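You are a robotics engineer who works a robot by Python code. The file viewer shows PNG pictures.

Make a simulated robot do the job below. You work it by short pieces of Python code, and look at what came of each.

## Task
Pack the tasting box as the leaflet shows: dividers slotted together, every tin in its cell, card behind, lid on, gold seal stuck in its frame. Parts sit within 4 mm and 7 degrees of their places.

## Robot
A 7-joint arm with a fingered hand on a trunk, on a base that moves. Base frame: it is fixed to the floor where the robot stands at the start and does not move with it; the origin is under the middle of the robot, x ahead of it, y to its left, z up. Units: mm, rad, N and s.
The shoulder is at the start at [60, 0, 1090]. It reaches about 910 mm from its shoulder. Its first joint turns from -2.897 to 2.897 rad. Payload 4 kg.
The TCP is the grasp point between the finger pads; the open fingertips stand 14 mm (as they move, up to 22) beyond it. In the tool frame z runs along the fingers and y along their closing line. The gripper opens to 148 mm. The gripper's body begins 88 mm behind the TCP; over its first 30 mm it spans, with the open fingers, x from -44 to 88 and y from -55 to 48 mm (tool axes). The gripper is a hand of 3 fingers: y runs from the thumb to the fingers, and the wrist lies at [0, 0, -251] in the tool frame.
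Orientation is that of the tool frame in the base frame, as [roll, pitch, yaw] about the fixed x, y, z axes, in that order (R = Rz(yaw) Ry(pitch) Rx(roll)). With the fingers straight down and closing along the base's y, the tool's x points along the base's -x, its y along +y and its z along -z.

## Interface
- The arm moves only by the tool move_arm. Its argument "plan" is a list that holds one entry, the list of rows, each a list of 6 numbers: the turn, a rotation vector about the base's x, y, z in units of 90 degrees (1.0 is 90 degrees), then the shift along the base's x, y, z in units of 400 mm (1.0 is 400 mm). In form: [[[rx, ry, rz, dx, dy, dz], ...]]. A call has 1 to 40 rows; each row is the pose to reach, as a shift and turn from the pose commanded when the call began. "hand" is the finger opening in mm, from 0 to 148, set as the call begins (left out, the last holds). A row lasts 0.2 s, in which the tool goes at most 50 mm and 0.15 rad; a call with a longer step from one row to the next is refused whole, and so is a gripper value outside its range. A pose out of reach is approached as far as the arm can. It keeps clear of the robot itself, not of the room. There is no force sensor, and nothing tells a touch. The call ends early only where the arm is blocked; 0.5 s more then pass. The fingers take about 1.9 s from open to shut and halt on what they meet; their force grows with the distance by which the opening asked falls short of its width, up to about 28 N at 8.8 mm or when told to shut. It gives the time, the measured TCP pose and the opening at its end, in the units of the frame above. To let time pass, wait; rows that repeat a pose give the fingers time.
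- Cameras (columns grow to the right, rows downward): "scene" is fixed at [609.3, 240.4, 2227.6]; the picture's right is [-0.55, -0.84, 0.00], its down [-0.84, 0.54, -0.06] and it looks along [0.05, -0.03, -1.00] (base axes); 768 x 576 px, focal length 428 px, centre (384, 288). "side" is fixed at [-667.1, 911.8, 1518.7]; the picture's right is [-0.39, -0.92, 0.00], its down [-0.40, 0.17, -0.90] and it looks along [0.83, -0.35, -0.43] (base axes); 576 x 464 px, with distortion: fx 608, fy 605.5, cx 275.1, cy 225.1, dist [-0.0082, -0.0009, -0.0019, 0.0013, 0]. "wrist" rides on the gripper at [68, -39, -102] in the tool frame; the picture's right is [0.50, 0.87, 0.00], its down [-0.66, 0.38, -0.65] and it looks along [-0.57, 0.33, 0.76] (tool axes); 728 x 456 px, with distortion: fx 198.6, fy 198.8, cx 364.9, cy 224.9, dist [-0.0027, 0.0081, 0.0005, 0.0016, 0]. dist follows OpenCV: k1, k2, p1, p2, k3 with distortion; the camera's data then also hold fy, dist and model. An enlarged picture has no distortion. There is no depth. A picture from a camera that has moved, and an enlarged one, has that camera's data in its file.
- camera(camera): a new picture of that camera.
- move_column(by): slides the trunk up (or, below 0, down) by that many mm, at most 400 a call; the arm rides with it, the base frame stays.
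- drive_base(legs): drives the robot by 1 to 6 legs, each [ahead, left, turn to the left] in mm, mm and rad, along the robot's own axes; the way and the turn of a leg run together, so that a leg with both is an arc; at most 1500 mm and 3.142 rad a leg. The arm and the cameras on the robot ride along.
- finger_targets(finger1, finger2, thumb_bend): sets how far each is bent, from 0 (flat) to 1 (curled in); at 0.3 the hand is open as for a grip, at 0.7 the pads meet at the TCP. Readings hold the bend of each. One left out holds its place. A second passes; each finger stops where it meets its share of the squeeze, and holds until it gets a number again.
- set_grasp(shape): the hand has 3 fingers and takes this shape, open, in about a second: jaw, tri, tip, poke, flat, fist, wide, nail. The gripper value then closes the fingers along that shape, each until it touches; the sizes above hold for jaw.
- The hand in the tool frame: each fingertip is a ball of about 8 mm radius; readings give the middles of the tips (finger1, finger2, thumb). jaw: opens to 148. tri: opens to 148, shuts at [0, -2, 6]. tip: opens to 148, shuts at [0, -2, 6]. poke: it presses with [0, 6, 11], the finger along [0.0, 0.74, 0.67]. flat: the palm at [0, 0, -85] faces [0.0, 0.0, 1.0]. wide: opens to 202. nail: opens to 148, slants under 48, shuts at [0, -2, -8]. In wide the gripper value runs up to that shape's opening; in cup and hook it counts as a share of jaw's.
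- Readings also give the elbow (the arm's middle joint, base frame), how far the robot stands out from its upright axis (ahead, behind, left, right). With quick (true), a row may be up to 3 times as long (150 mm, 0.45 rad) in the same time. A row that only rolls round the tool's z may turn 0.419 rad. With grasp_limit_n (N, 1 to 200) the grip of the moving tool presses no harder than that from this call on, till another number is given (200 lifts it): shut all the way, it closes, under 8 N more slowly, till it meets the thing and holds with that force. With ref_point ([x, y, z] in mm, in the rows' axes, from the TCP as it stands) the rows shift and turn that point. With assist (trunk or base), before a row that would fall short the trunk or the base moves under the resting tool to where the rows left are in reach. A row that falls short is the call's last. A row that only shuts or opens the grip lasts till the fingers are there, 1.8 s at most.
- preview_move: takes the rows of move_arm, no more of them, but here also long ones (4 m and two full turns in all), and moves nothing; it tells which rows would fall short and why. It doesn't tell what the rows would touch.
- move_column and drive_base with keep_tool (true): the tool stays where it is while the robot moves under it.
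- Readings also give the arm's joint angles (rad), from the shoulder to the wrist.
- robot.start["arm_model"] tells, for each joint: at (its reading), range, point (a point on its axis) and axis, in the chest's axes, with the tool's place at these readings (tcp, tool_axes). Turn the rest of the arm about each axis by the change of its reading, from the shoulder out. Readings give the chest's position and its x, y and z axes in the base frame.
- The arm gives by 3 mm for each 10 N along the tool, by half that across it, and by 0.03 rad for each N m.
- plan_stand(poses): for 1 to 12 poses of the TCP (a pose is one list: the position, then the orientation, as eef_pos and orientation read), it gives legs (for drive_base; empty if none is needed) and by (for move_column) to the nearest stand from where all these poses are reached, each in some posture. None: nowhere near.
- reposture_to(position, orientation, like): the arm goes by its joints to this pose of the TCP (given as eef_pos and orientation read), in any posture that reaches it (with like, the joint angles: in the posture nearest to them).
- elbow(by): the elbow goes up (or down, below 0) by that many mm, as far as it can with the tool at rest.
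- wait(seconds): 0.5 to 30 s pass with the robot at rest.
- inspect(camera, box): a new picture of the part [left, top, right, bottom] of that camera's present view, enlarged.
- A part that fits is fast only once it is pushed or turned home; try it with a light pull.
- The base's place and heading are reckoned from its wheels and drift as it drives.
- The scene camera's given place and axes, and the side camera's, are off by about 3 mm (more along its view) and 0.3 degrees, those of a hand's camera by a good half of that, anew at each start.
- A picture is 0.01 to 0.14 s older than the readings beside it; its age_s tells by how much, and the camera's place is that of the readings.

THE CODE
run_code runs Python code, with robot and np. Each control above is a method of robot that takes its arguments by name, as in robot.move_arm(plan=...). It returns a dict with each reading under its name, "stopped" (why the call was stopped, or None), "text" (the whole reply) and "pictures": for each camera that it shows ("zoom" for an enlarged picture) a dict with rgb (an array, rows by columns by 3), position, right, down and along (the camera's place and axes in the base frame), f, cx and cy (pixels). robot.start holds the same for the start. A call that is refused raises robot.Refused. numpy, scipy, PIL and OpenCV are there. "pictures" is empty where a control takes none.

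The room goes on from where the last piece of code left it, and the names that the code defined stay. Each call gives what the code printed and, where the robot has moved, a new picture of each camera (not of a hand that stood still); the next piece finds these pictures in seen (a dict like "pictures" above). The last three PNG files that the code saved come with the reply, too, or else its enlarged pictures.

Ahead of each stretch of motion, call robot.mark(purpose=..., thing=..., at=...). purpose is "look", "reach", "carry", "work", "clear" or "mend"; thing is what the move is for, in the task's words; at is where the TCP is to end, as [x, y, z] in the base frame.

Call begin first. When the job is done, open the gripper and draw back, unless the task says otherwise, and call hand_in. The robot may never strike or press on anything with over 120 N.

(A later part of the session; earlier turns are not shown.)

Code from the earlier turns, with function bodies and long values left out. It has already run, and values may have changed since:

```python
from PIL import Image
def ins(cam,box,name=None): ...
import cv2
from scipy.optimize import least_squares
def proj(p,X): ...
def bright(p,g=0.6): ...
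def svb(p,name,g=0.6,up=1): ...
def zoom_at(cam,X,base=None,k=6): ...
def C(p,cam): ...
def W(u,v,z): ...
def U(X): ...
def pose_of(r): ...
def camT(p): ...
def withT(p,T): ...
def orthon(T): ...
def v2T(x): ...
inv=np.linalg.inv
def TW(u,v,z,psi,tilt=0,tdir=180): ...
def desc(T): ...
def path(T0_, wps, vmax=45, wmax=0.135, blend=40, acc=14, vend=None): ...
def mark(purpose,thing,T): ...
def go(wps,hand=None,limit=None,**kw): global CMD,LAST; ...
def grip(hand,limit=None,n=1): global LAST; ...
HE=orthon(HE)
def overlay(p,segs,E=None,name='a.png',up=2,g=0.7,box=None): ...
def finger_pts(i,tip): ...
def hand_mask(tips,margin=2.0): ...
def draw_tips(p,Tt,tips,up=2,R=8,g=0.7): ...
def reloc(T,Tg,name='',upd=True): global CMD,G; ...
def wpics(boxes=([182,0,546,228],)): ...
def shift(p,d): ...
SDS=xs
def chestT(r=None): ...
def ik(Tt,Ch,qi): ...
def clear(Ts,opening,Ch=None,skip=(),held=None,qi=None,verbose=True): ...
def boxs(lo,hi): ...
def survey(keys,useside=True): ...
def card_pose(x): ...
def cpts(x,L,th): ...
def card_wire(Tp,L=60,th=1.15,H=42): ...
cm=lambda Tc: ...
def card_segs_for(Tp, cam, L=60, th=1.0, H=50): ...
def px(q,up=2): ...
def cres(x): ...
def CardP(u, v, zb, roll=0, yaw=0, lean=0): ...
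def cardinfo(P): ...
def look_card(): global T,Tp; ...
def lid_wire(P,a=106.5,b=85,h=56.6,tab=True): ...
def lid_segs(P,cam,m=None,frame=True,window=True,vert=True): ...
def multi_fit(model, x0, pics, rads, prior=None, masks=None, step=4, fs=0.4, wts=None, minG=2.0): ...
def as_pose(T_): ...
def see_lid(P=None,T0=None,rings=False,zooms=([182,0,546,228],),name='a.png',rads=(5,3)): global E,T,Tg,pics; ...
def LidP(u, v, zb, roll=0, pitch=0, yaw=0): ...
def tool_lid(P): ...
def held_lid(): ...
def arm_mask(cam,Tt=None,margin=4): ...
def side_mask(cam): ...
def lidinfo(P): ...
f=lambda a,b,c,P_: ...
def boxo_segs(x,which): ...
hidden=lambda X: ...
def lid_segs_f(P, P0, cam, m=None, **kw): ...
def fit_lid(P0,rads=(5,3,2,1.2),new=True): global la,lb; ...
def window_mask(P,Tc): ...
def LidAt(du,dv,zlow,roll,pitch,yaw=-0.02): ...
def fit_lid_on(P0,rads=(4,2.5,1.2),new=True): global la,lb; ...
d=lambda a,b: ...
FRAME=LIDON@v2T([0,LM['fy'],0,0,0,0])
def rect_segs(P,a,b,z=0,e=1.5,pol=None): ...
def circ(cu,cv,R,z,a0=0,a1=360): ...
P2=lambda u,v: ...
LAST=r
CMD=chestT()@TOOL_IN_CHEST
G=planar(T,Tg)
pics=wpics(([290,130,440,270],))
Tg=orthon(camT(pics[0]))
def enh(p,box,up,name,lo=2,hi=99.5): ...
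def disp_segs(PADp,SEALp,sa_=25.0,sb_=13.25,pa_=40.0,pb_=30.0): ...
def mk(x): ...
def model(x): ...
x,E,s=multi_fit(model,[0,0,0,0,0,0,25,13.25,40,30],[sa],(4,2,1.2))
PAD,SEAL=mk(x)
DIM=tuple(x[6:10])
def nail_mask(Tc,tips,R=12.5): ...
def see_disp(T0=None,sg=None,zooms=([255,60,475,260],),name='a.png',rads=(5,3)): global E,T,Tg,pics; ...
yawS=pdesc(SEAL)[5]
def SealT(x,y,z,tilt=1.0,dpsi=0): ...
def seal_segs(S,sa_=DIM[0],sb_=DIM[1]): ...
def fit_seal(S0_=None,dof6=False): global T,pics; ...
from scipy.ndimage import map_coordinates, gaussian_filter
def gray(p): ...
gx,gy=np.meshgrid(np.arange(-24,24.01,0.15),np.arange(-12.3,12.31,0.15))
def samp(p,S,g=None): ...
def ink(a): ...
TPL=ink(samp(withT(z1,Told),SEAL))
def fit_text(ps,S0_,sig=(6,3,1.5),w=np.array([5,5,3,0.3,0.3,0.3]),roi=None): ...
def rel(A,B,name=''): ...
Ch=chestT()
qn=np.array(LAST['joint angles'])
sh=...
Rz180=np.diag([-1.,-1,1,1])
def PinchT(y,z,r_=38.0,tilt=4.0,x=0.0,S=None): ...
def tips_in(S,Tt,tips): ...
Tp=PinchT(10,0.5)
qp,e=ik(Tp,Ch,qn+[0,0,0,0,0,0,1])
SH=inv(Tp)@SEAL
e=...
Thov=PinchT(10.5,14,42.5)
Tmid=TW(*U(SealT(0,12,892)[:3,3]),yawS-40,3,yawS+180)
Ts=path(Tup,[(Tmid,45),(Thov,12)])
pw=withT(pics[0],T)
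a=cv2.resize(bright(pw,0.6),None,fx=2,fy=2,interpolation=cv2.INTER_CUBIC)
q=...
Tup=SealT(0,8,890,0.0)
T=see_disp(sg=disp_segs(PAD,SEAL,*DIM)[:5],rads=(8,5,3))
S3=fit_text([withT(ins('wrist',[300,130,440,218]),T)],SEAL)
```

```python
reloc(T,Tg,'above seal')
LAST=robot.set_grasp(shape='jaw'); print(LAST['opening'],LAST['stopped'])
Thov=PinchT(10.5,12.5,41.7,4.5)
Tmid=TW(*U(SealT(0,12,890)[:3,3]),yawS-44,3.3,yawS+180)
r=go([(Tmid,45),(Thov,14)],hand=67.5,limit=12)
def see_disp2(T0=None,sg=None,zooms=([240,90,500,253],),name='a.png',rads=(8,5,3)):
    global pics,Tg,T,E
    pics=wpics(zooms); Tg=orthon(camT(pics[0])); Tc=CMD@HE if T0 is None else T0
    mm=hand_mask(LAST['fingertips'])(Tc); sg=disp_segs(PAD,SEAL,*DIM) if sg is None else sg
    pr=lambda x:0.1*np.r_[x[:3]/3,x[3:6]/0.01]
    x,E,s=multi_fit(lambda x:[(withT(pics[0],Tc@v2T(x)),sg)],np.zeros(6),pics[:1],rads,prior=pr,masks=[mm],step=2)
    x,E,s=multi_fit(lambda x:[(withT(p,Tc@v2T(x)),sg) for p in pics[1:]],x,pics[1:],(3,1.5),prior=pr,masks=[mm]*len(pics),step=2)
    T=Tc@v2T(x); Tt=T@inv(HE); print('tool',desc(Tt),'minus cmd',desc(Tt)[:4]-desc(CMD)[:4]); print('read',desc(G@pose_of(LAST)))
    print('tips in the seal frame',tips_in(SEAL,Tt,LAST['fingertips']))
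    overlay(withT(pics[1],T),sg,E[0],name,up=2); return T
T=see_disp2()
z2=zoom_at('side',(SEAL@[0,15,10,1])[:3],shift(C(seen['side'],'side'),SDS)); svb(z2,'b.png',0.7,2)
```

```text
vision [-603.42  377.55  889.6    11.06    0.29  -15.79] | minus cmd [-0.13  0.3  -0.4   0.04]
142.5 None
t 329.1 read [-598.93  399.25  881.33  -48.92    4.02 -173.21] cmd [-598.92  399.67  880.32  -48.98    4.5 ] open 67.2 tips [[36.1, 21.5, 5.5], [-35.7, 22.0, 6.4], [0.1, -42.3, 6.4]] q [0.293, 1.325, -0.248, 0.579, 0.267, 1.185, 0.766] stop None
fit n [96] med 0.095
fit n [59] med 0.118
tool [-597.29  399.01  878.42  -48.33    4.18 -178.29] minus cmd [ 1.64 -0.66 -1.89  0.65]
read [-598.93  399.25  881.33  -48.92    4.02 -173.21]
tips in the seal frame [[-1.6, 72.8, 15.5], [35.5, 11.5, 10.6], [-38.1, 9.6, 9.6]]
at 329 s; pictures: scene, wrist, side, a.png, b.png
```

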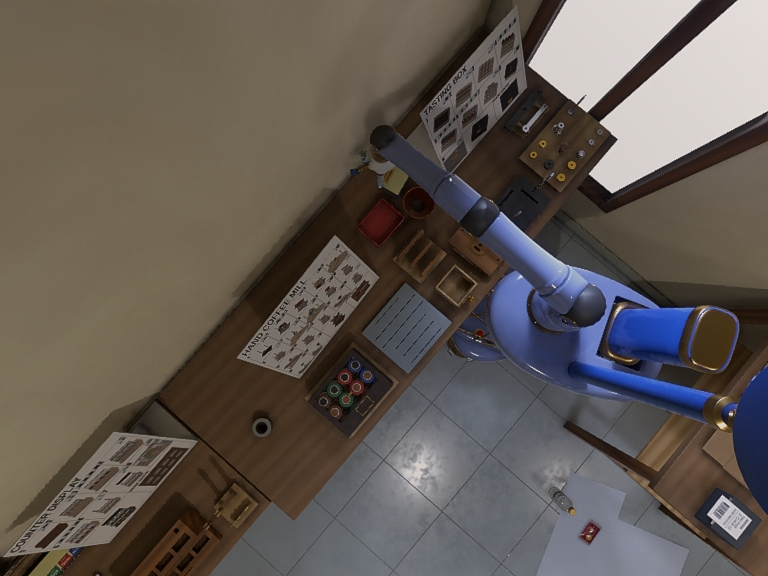

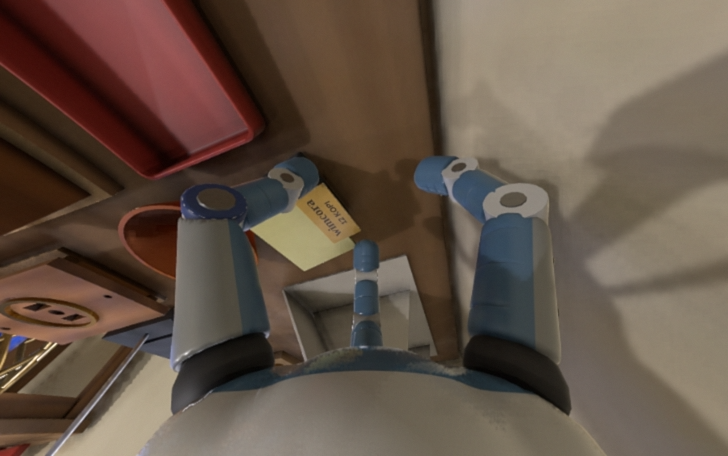

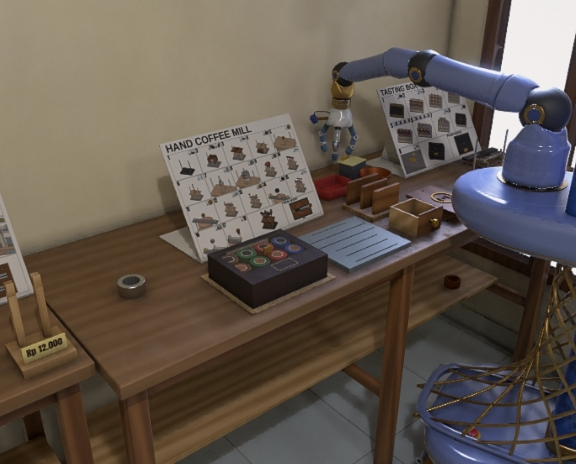

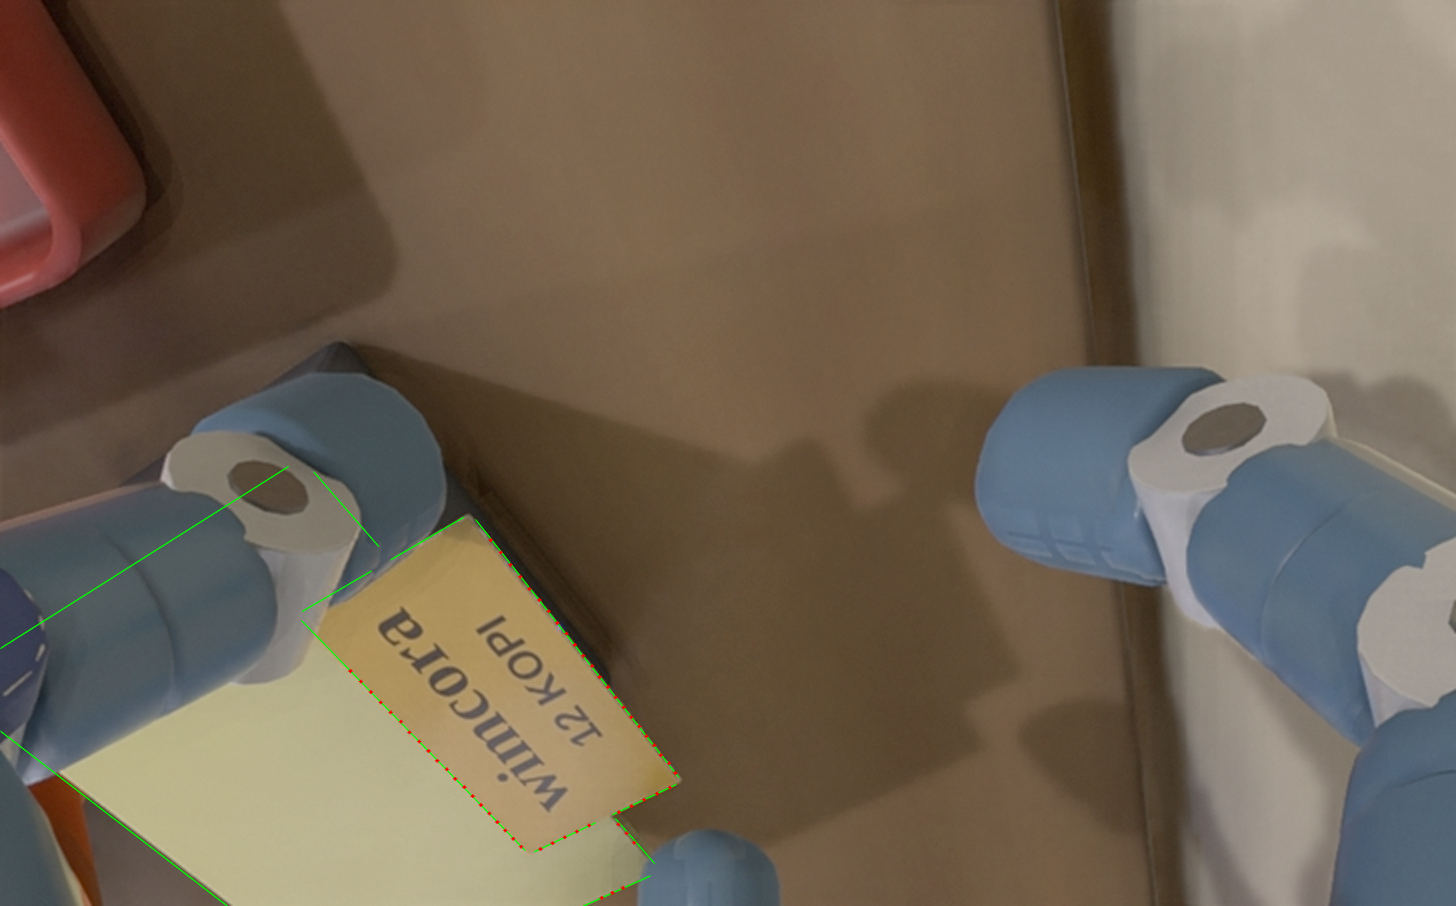

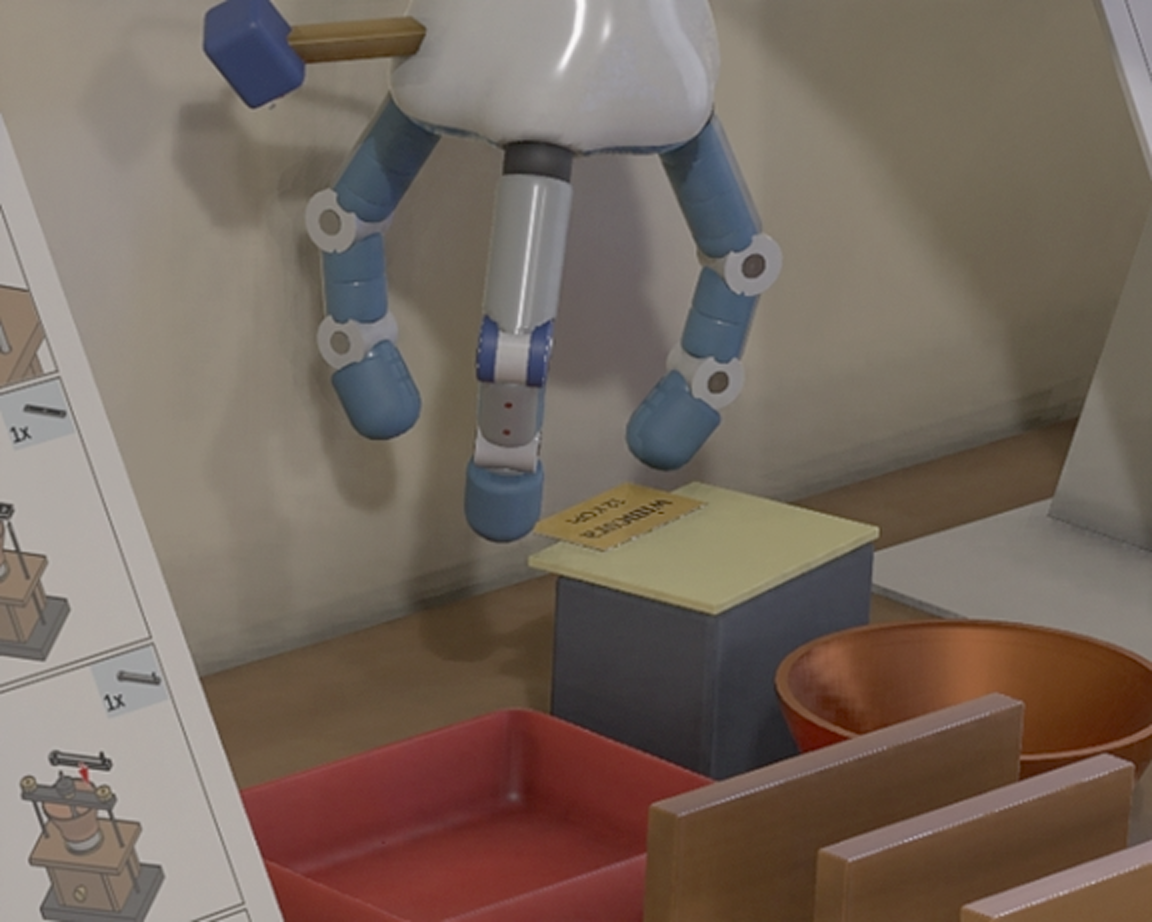

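```python
def fine_disp(T0,box=[240,165,385,275],name='a.png',useseal=True):
    global T,pz
    pz=ins('wrist',box); mm=hand_mask(LAST['fingertips'],0.3)(T0); sg=disp_segs(PAD,SEAL,*DIM)
    if not useseal: sg=sg[:5]
    pr=lambda x:0.05*np.r_[x[:3]/3,x[3:6]/0.005]
    x,E,s=multi_fit(lambda x:[(withT(pz,T0@v2T(x)),sg)],np.zeros(6),[pz],(8,4,2),prior=pr,masks=[mm],step=1)
    T=T0@v2T(x); Tt=T@inv(HE); print('tool',desc(Tt),'tips',tips_in(SEAL,Tt,LAST['fingertips']))
    overlay(withT(pz,T),sg,E[0],name,up=2)
    S=fit_text([withT(pz,T)],SEAL); rel(SEAL,S,'seal by text'); print('tips by text',tips_in(S,Tt,LAST['fingertips'])); return T,S
T,S3=fine_disp(T)
```

```text
fit n [208] med 0.219
tool [-597.58  399.19  878.13  -48.87    3.74 -177.21] tips [[-0.9, 72.9, 14.9], [35.6, 11.2, 10.3], [-38.0, 10.0, 9.5]]
text rms 0.0112
seal by text [ 0.16 -0.63 -0.77] [ 0.16 -0.53  0.31]
tips by text [[-0.5, 73.6, 15.4], [35.6, 11.7, 10.7], [-38.0, 10.8, 10.6]]
at 329 s; pictures: a.png
```

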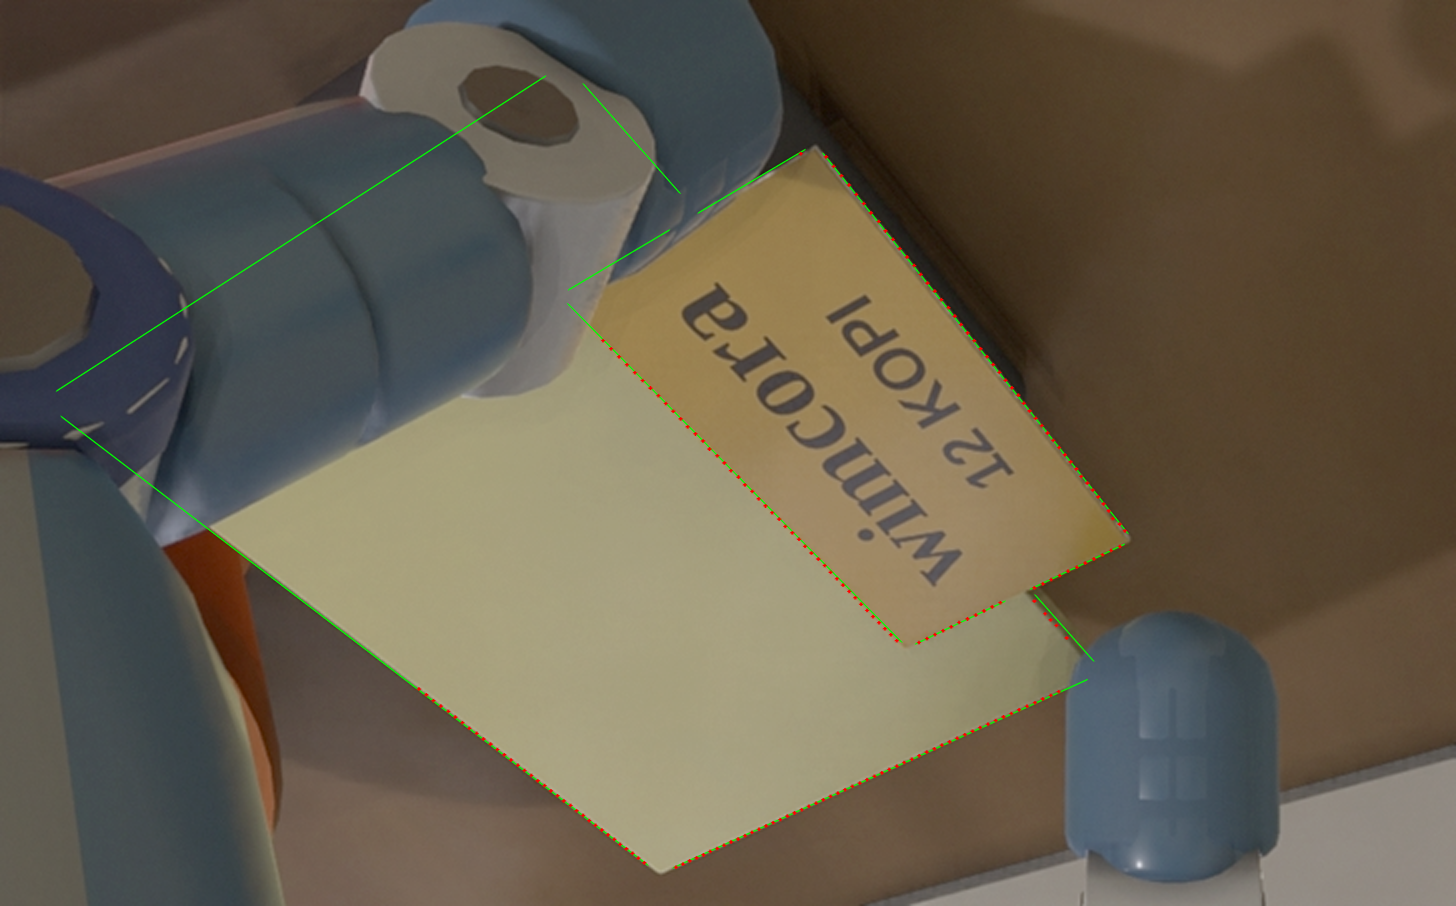

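```python
def joint_disp(T0,pz,S=None):
    S=SEAL if S is None else S
    mm=hand_mask(LAST['fingertips'],0.3)(T0); sg=disp_segs(PAD,S,*DIM); sg=[sg[i] for i in (0,2,5,9,10)]
    x,E,s=multi_fit(lambda x:[(withT(pz,T0@v2T(x)),sg)],np.zeros(6),[pz],(4,2),prior=lambda x:0.3*np.r_[x[:3]/1,x[3:6]/0.003],masks=[mm],step=1)
    si,t_,q,n=E[0]; A=np.array([s_[0] for s_ in sg]); B=np.array([s_[1] for s_ in sg]); X=A[si]+t_[:,None]*(B[si]-A[si])
    g=gray(pz); roi=(np.abs(gx)<21)&(np.abs(gy)<10); t=gaussian_filter(TPL,2)
    def res(x):
        c=withT(pz,T0@v2T(x)); return np.r_[(gaussian_filter(ink(samp(c,S,g)),2)-t)[roi][::5]*6,np.sum((proj(c,X)-q)*n,1)*0.5,0.1*x[3:]/0.004]
    s=least_squares(res,np.zeros(6),jac=lambda y:np.array([(res(y+d)-res(y-d))/(2*np.abs(d).sum()) for d in np.diag([.03,.03,.1,.0002,.0002,.001])]).T,x_scale='jac',max_nfev=20)
    T_=T0@v2T(s.x); Tt=T_@inv(HE); print('edge res',np.abs(s.fun[-3-len(X):-3]).mean().round(2)*2,'tool',desc(Tt),'tips',tips_in(S,Tt,LAST['fingertips'])); return T_
Tj=joint_disp(T,pz)
cs=shift(C(z2,'side'),SDS); a=draw_tips(cs,Tj@inv(HE),LAST['fingertips'],2,8)
for s_ in disp_segs(PAD,SEAL,*DIM):
    q=proj(cs,np.array(s_[:2])); cv2.line(a,*[tuple(np.round(((x+0.5)*2-0.5)*16).astype(int)) for x in q],(255,0,0),1,cv2.LINE_AA,4)
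Image.fromarray(a[300:700,300:950]).resize((1300,800)).save('b.png')
```

```text
fit n [155] med 0.085
edge res 0.26 tool [-597.63  399.87  878.92  -49.18    3.67 -168.38] tips [[-0.5, 73.6, 15.6], [35.6, 11.7, 10.7], [-38.0, 10.8, 10.7]]
at 329 s; pictures: b.png
```

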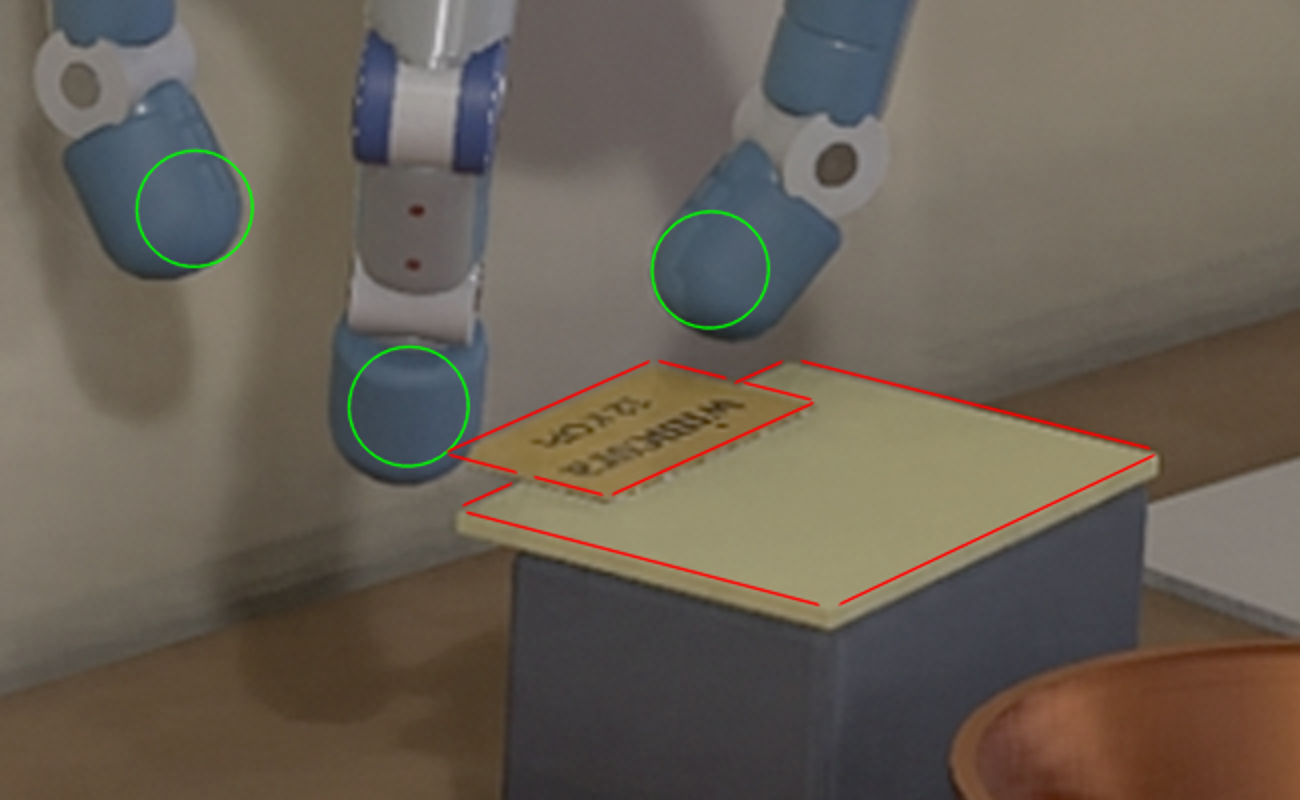

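```python
T=Tj; reloc(T,Tg,'over ends')
tp=np.array(LAST['fingertips']); midt=(tp[1]+tp[2])/2
def PinchM(x,y,z,midt,tilt=3.8,dpsi=0):
    Tt=TW(0,0,0,yawS-60+dpsi,tilt,yawS+180); Tt[:3,3]=(SEAL@[x,y,z,1])[:3]-Tt[:3,:3]@midt; return Tt
Tp=PinchM(0,11.0,0.3,midt,dpsi=-0.4); print(tips_in(SEAL,Tp,tp))
r=go([(Tp,4)])
T=see_disp2(rads=(5,3))
pz=ins('wrist',[240,165,385,275]); T=joint_disp(T,pz); svb(pz,'a.png',0.7,2)
z2=zoom_at('side',(SEAL@[0,15,10,1])[:3],shift(C(seen['side'],'side'),SDS)); svb(z2,'b.png',0.7,2)
```

```text
vision [-597.63  399.87  878.92  -49.18    3.67 -168.38] | minus cmd [ 1.3  0.2 -1.4 -0.2]
[[0.9, 73.3, 5.3], [36.8, 11.3, 0.3], [-36.8, 10.7, 0.3]]
t 330.1 read [-603.15  402.49  868.93  -48.92    4.02 -173.21] cmd [-598.92  399.85  868.54  -49.38    3.8 ] open 67.2 tips [[36.1, 21.5, 5.5], [-35.7, 22.0, 6.4], [0.1, -42.3, 6.4]] q [0.297, 1.346, -0.244, 0.569, 0.267, 1.175, 0.764] stop None
fit n [90] med 0.104
fit n [53] med 0.096
tool [-600.53  398.81  866.29  -48.98    3.11 -165.8 ] minus cmd [-1.61 -1.05 -2.25  0.4 ]
read [-603.15  402.49  868.93  -48.92    4.02 -173.21]
tips in the seal frame [[2.0, 71.9, 2.6], [38.3, 10.1, -1.8], [-35.3, 9.0, -1.6]]
fit n [124] med 0.088
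edge res 0.28 tool [-598.96  399.74  868.46  -49.13    3.65 -168.35] tips [[0.7, 73.2, 5.1], [36.9, 11.3, 0.3], [-36.7, 10.4, 0.3]]
at 330 s; pictures: scene, wrist, side, a.png, b.png
```

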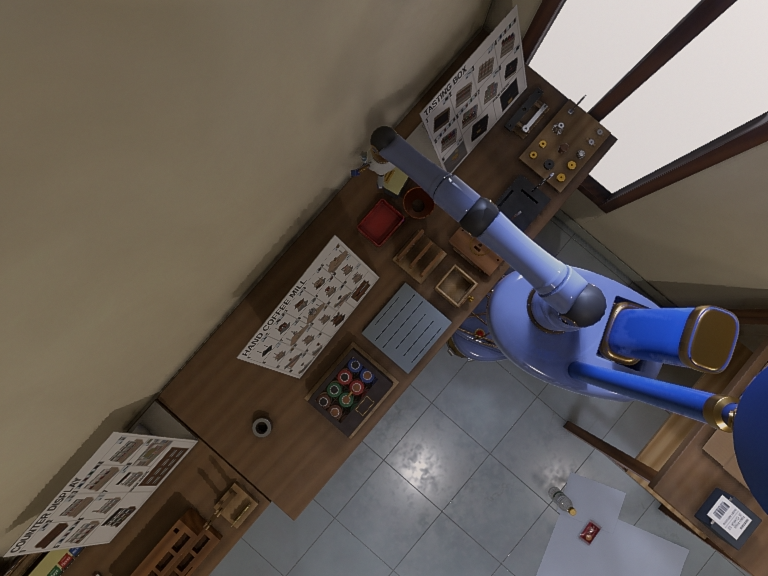

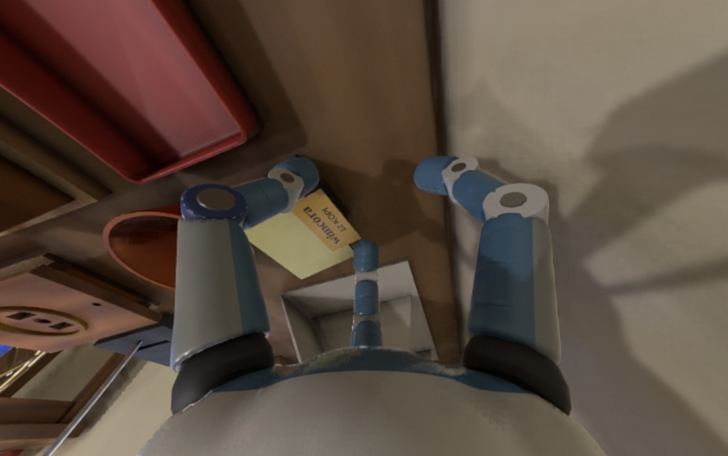

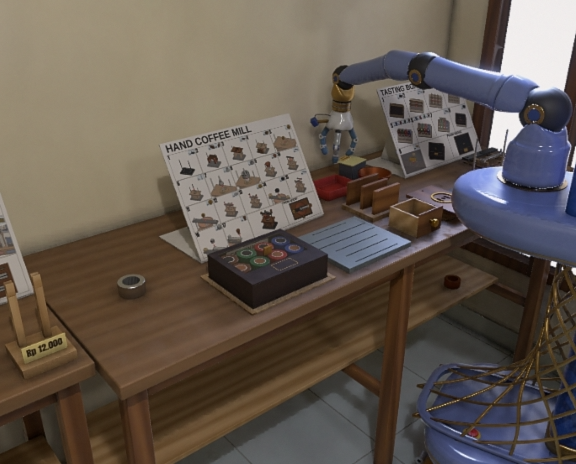

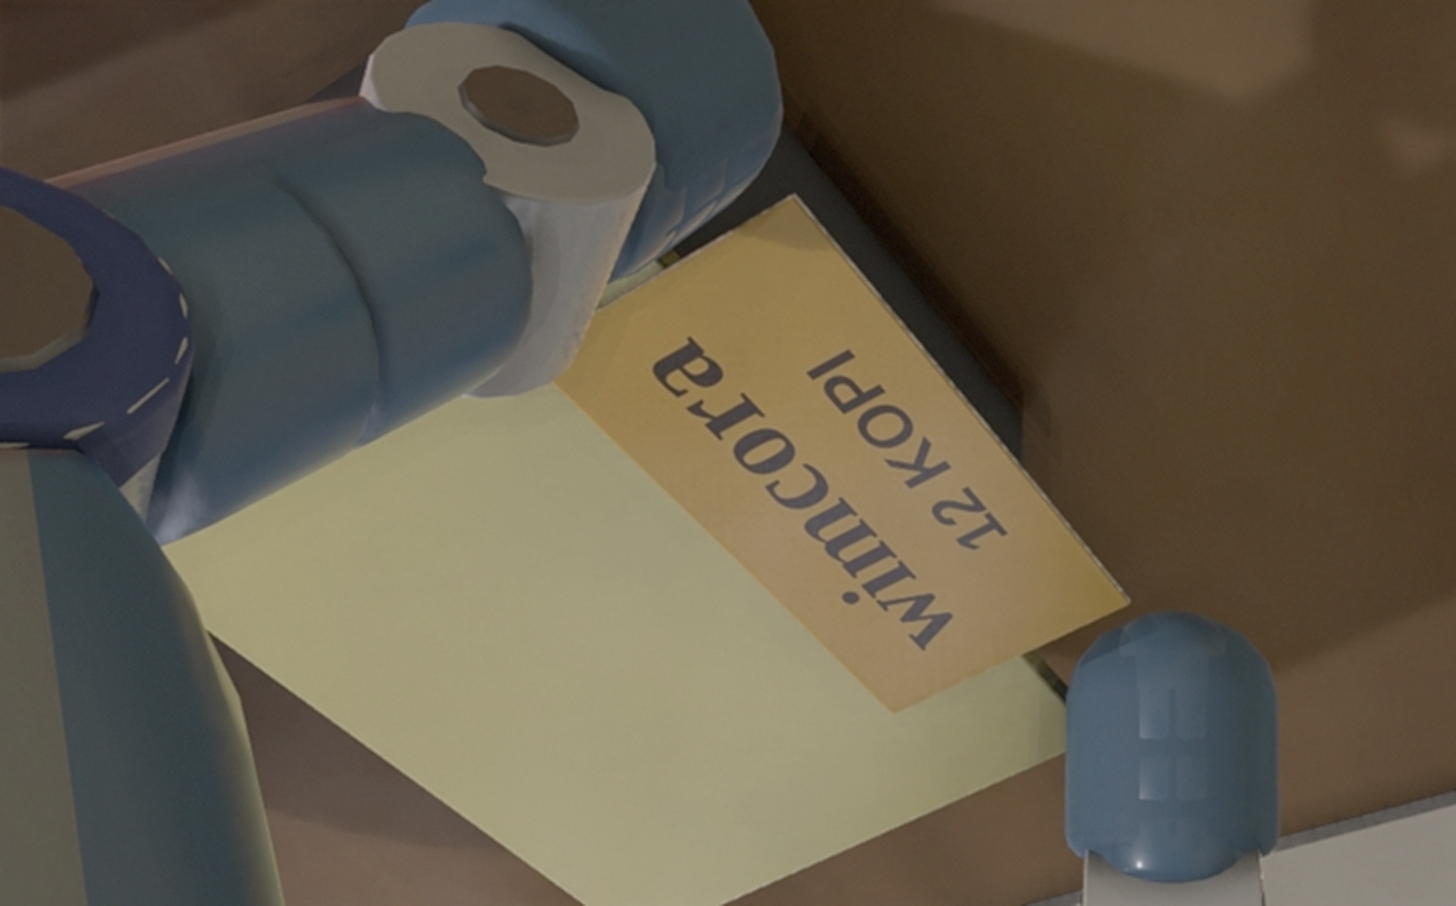

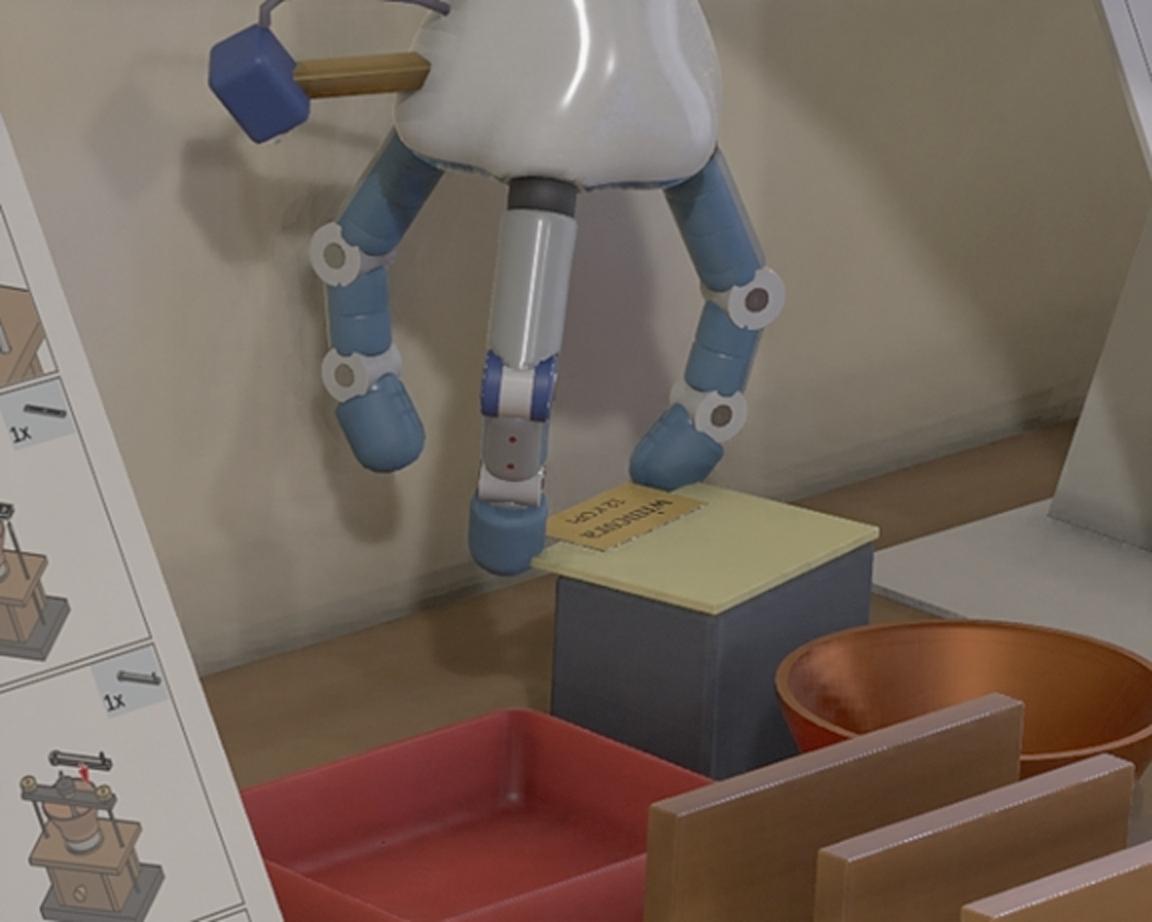

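```python
reloc(T,Tg,'beside ends')
Tp=PinchM(0,7.9,0.2,midt,tilt=3.7,dpsi=0.1); print(tips_in(SEAL,Tp,tp))
r=go([(Tp,1.5)],hand=63)
pics=wpics([]); Tg=orthon(camT(pics[0]))
pz=ins('wrist',[240,165,385,275]); T=joint_disp(CMD@HE,pz); T=joint_disp(T,pz); svb(pz,'a.png',0.7,2)
```

```text
vision [-598.96  399.74  868.46  -49.13    3.65 -168.35] | minus cmd [-0.04 -0.11 -0.09  0.25]
[[0.4, 70.2, 5.1], [36.8, 8.5, 0.2], [-36.8, 7.3, 0.2]]
t 331.0 read [-601.63  397.76  869.36  -48.92    4.02 -173.21] cmd [-599.33  396.79  868.41  -48.88    3.7 ] open 62.3 tips [[34.0, 19.9, 5.6], [-33.6, 21.0, 5.9], [-0.2, -38.8, 6.0]] q [0.291, 1.323, -0.244, 0.621, 0.269, 1.148, 0.757] stop None
fit n [121] med 0.1
edge res 0.24 tool [-599.33  396.78  868.15  -49.14    3.69 -168.38] tips [[0.2, 67.6, 4.6], [34.8, 9.7, 0.5], [-33.7, 8.9, 0.4]]
fit n [121] med 0.069
edge res 0.24 tool [-599.33  396.79  868.16  -49.14    3.7  -168.35] tips [[0.2, 67.6, 4.6], [34.8, 9.7, 0.5], [-33.7, 8.9, 0.4]]
at 331 s; pictures: scene, wrist, side, a.png
```

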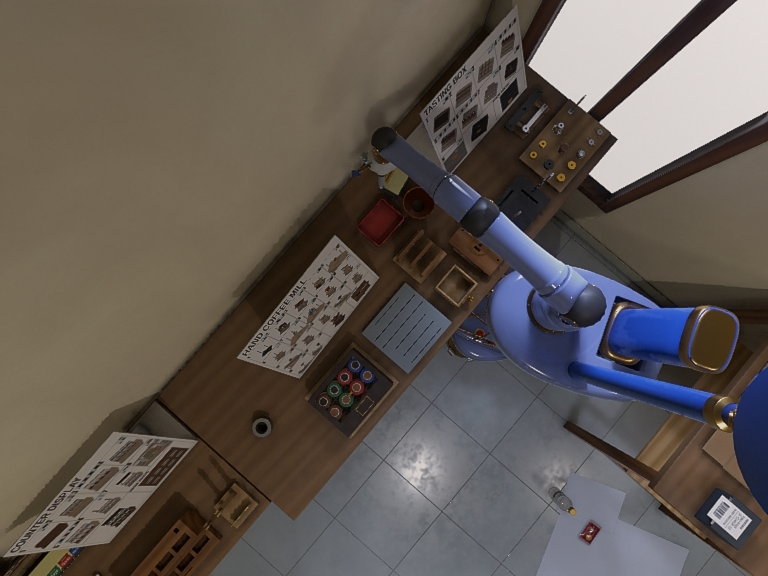

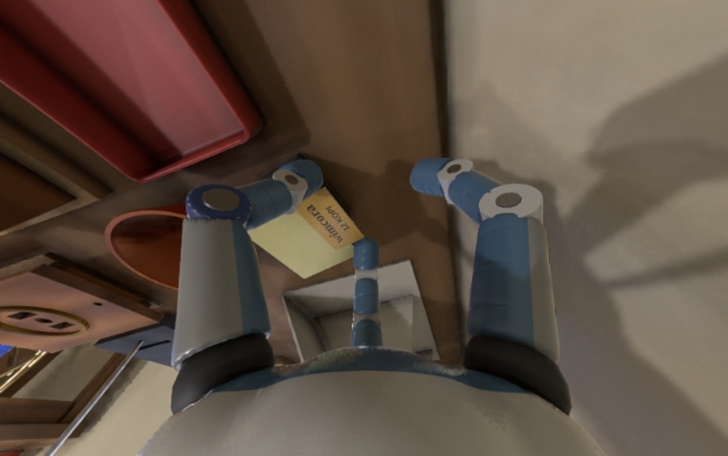

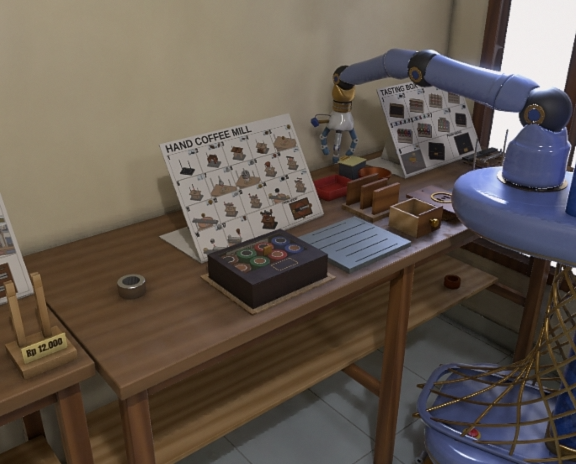

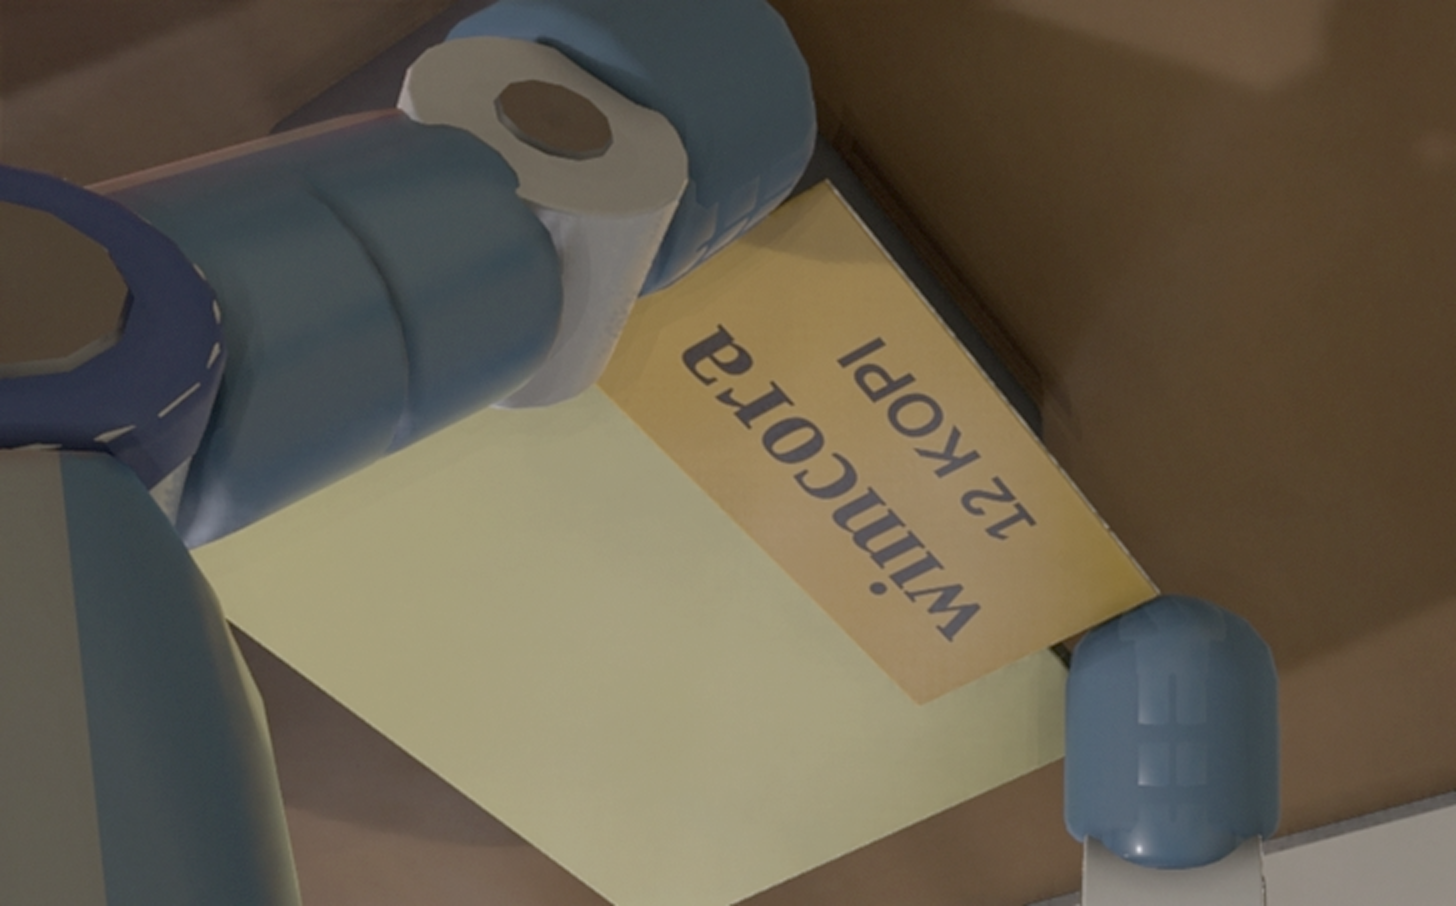

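```python
reloc(T,Tg,'at ends')
r=grip(55,12,n=2)
pics=wpics([]); Tg=orthon(camT(pics[0]))
pz=ins('wrist',[240,165,385,275]); svb(pz,'a.png',0.7,2)
def pad_cam(T0,pz):
    mm=hand_mask(LAST['fingertips'],0.3)(T0); sg=disp_segs(PAD,SEAL,*DIM); sg=[sg[i] for i in (0,2)]
    x,E,s=multi_fit(lambda x:[(withT(pz,T0@v2T(x)),sg)],np.zeros(6),[pz],(6,3,2),prior=lambda x:0.3*np.r_[x[:3]/0.5,x[3:6]/0.002],masks=[mm],step=1)
    T_=T0@v2T(x); print('tool by pad',desc(T_@inv(HE))); return T_
T=pad_cam(CMD@HE,pz)
S3=fit_text([withT(pz,T)],SEAL); rel(SEAL,S3,'seal vs first'); print('tips on the seal',tips_in(S3,T@inv(HE),LAST['fingertips']))
z2=zoom_at('side',(SEAL@[0,15,10,1])[:3],shift(C(seen['side'],'side'),SDS)); svb(z2,'b.png',0.7,2)
```

```text
vision [-599.33  396.79  868.16  -49.14    3.7  -168.35] | minus cmd [ 0.01 -0.   -0.25 -0.26]
t 332.3 read [-602.59  397.59  870.79  -48.75    4.12 -172.14] cmd [-599.33  396.79  868.16  -49.14    3.7 ] open 45.9 tips [[21.6, 13.2, 3.6], [-24.8, 16.1, 4.4], [0.3, -28.2, 3.6]] q [0.293, 1.321, -0.243, 0.616, 0.269, 1.154, 0.757] stop None
fit n [39] med 0.032
tool by pad [-601.2   396.57  869.69  -51.07    5.17 -178.31]
text rms 0.0617
seal vs first [ 1.63  3.22 -2.43] [-2.01 -0.71 -2.04]
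tips on the seal [[-0.0, 49.3, 12.0], [25.6, 10.9, 6.4], [-25.3, 10.5, 7.2]]
at 332 s; pictures: scene, wrist, side, a.png, b.png
```

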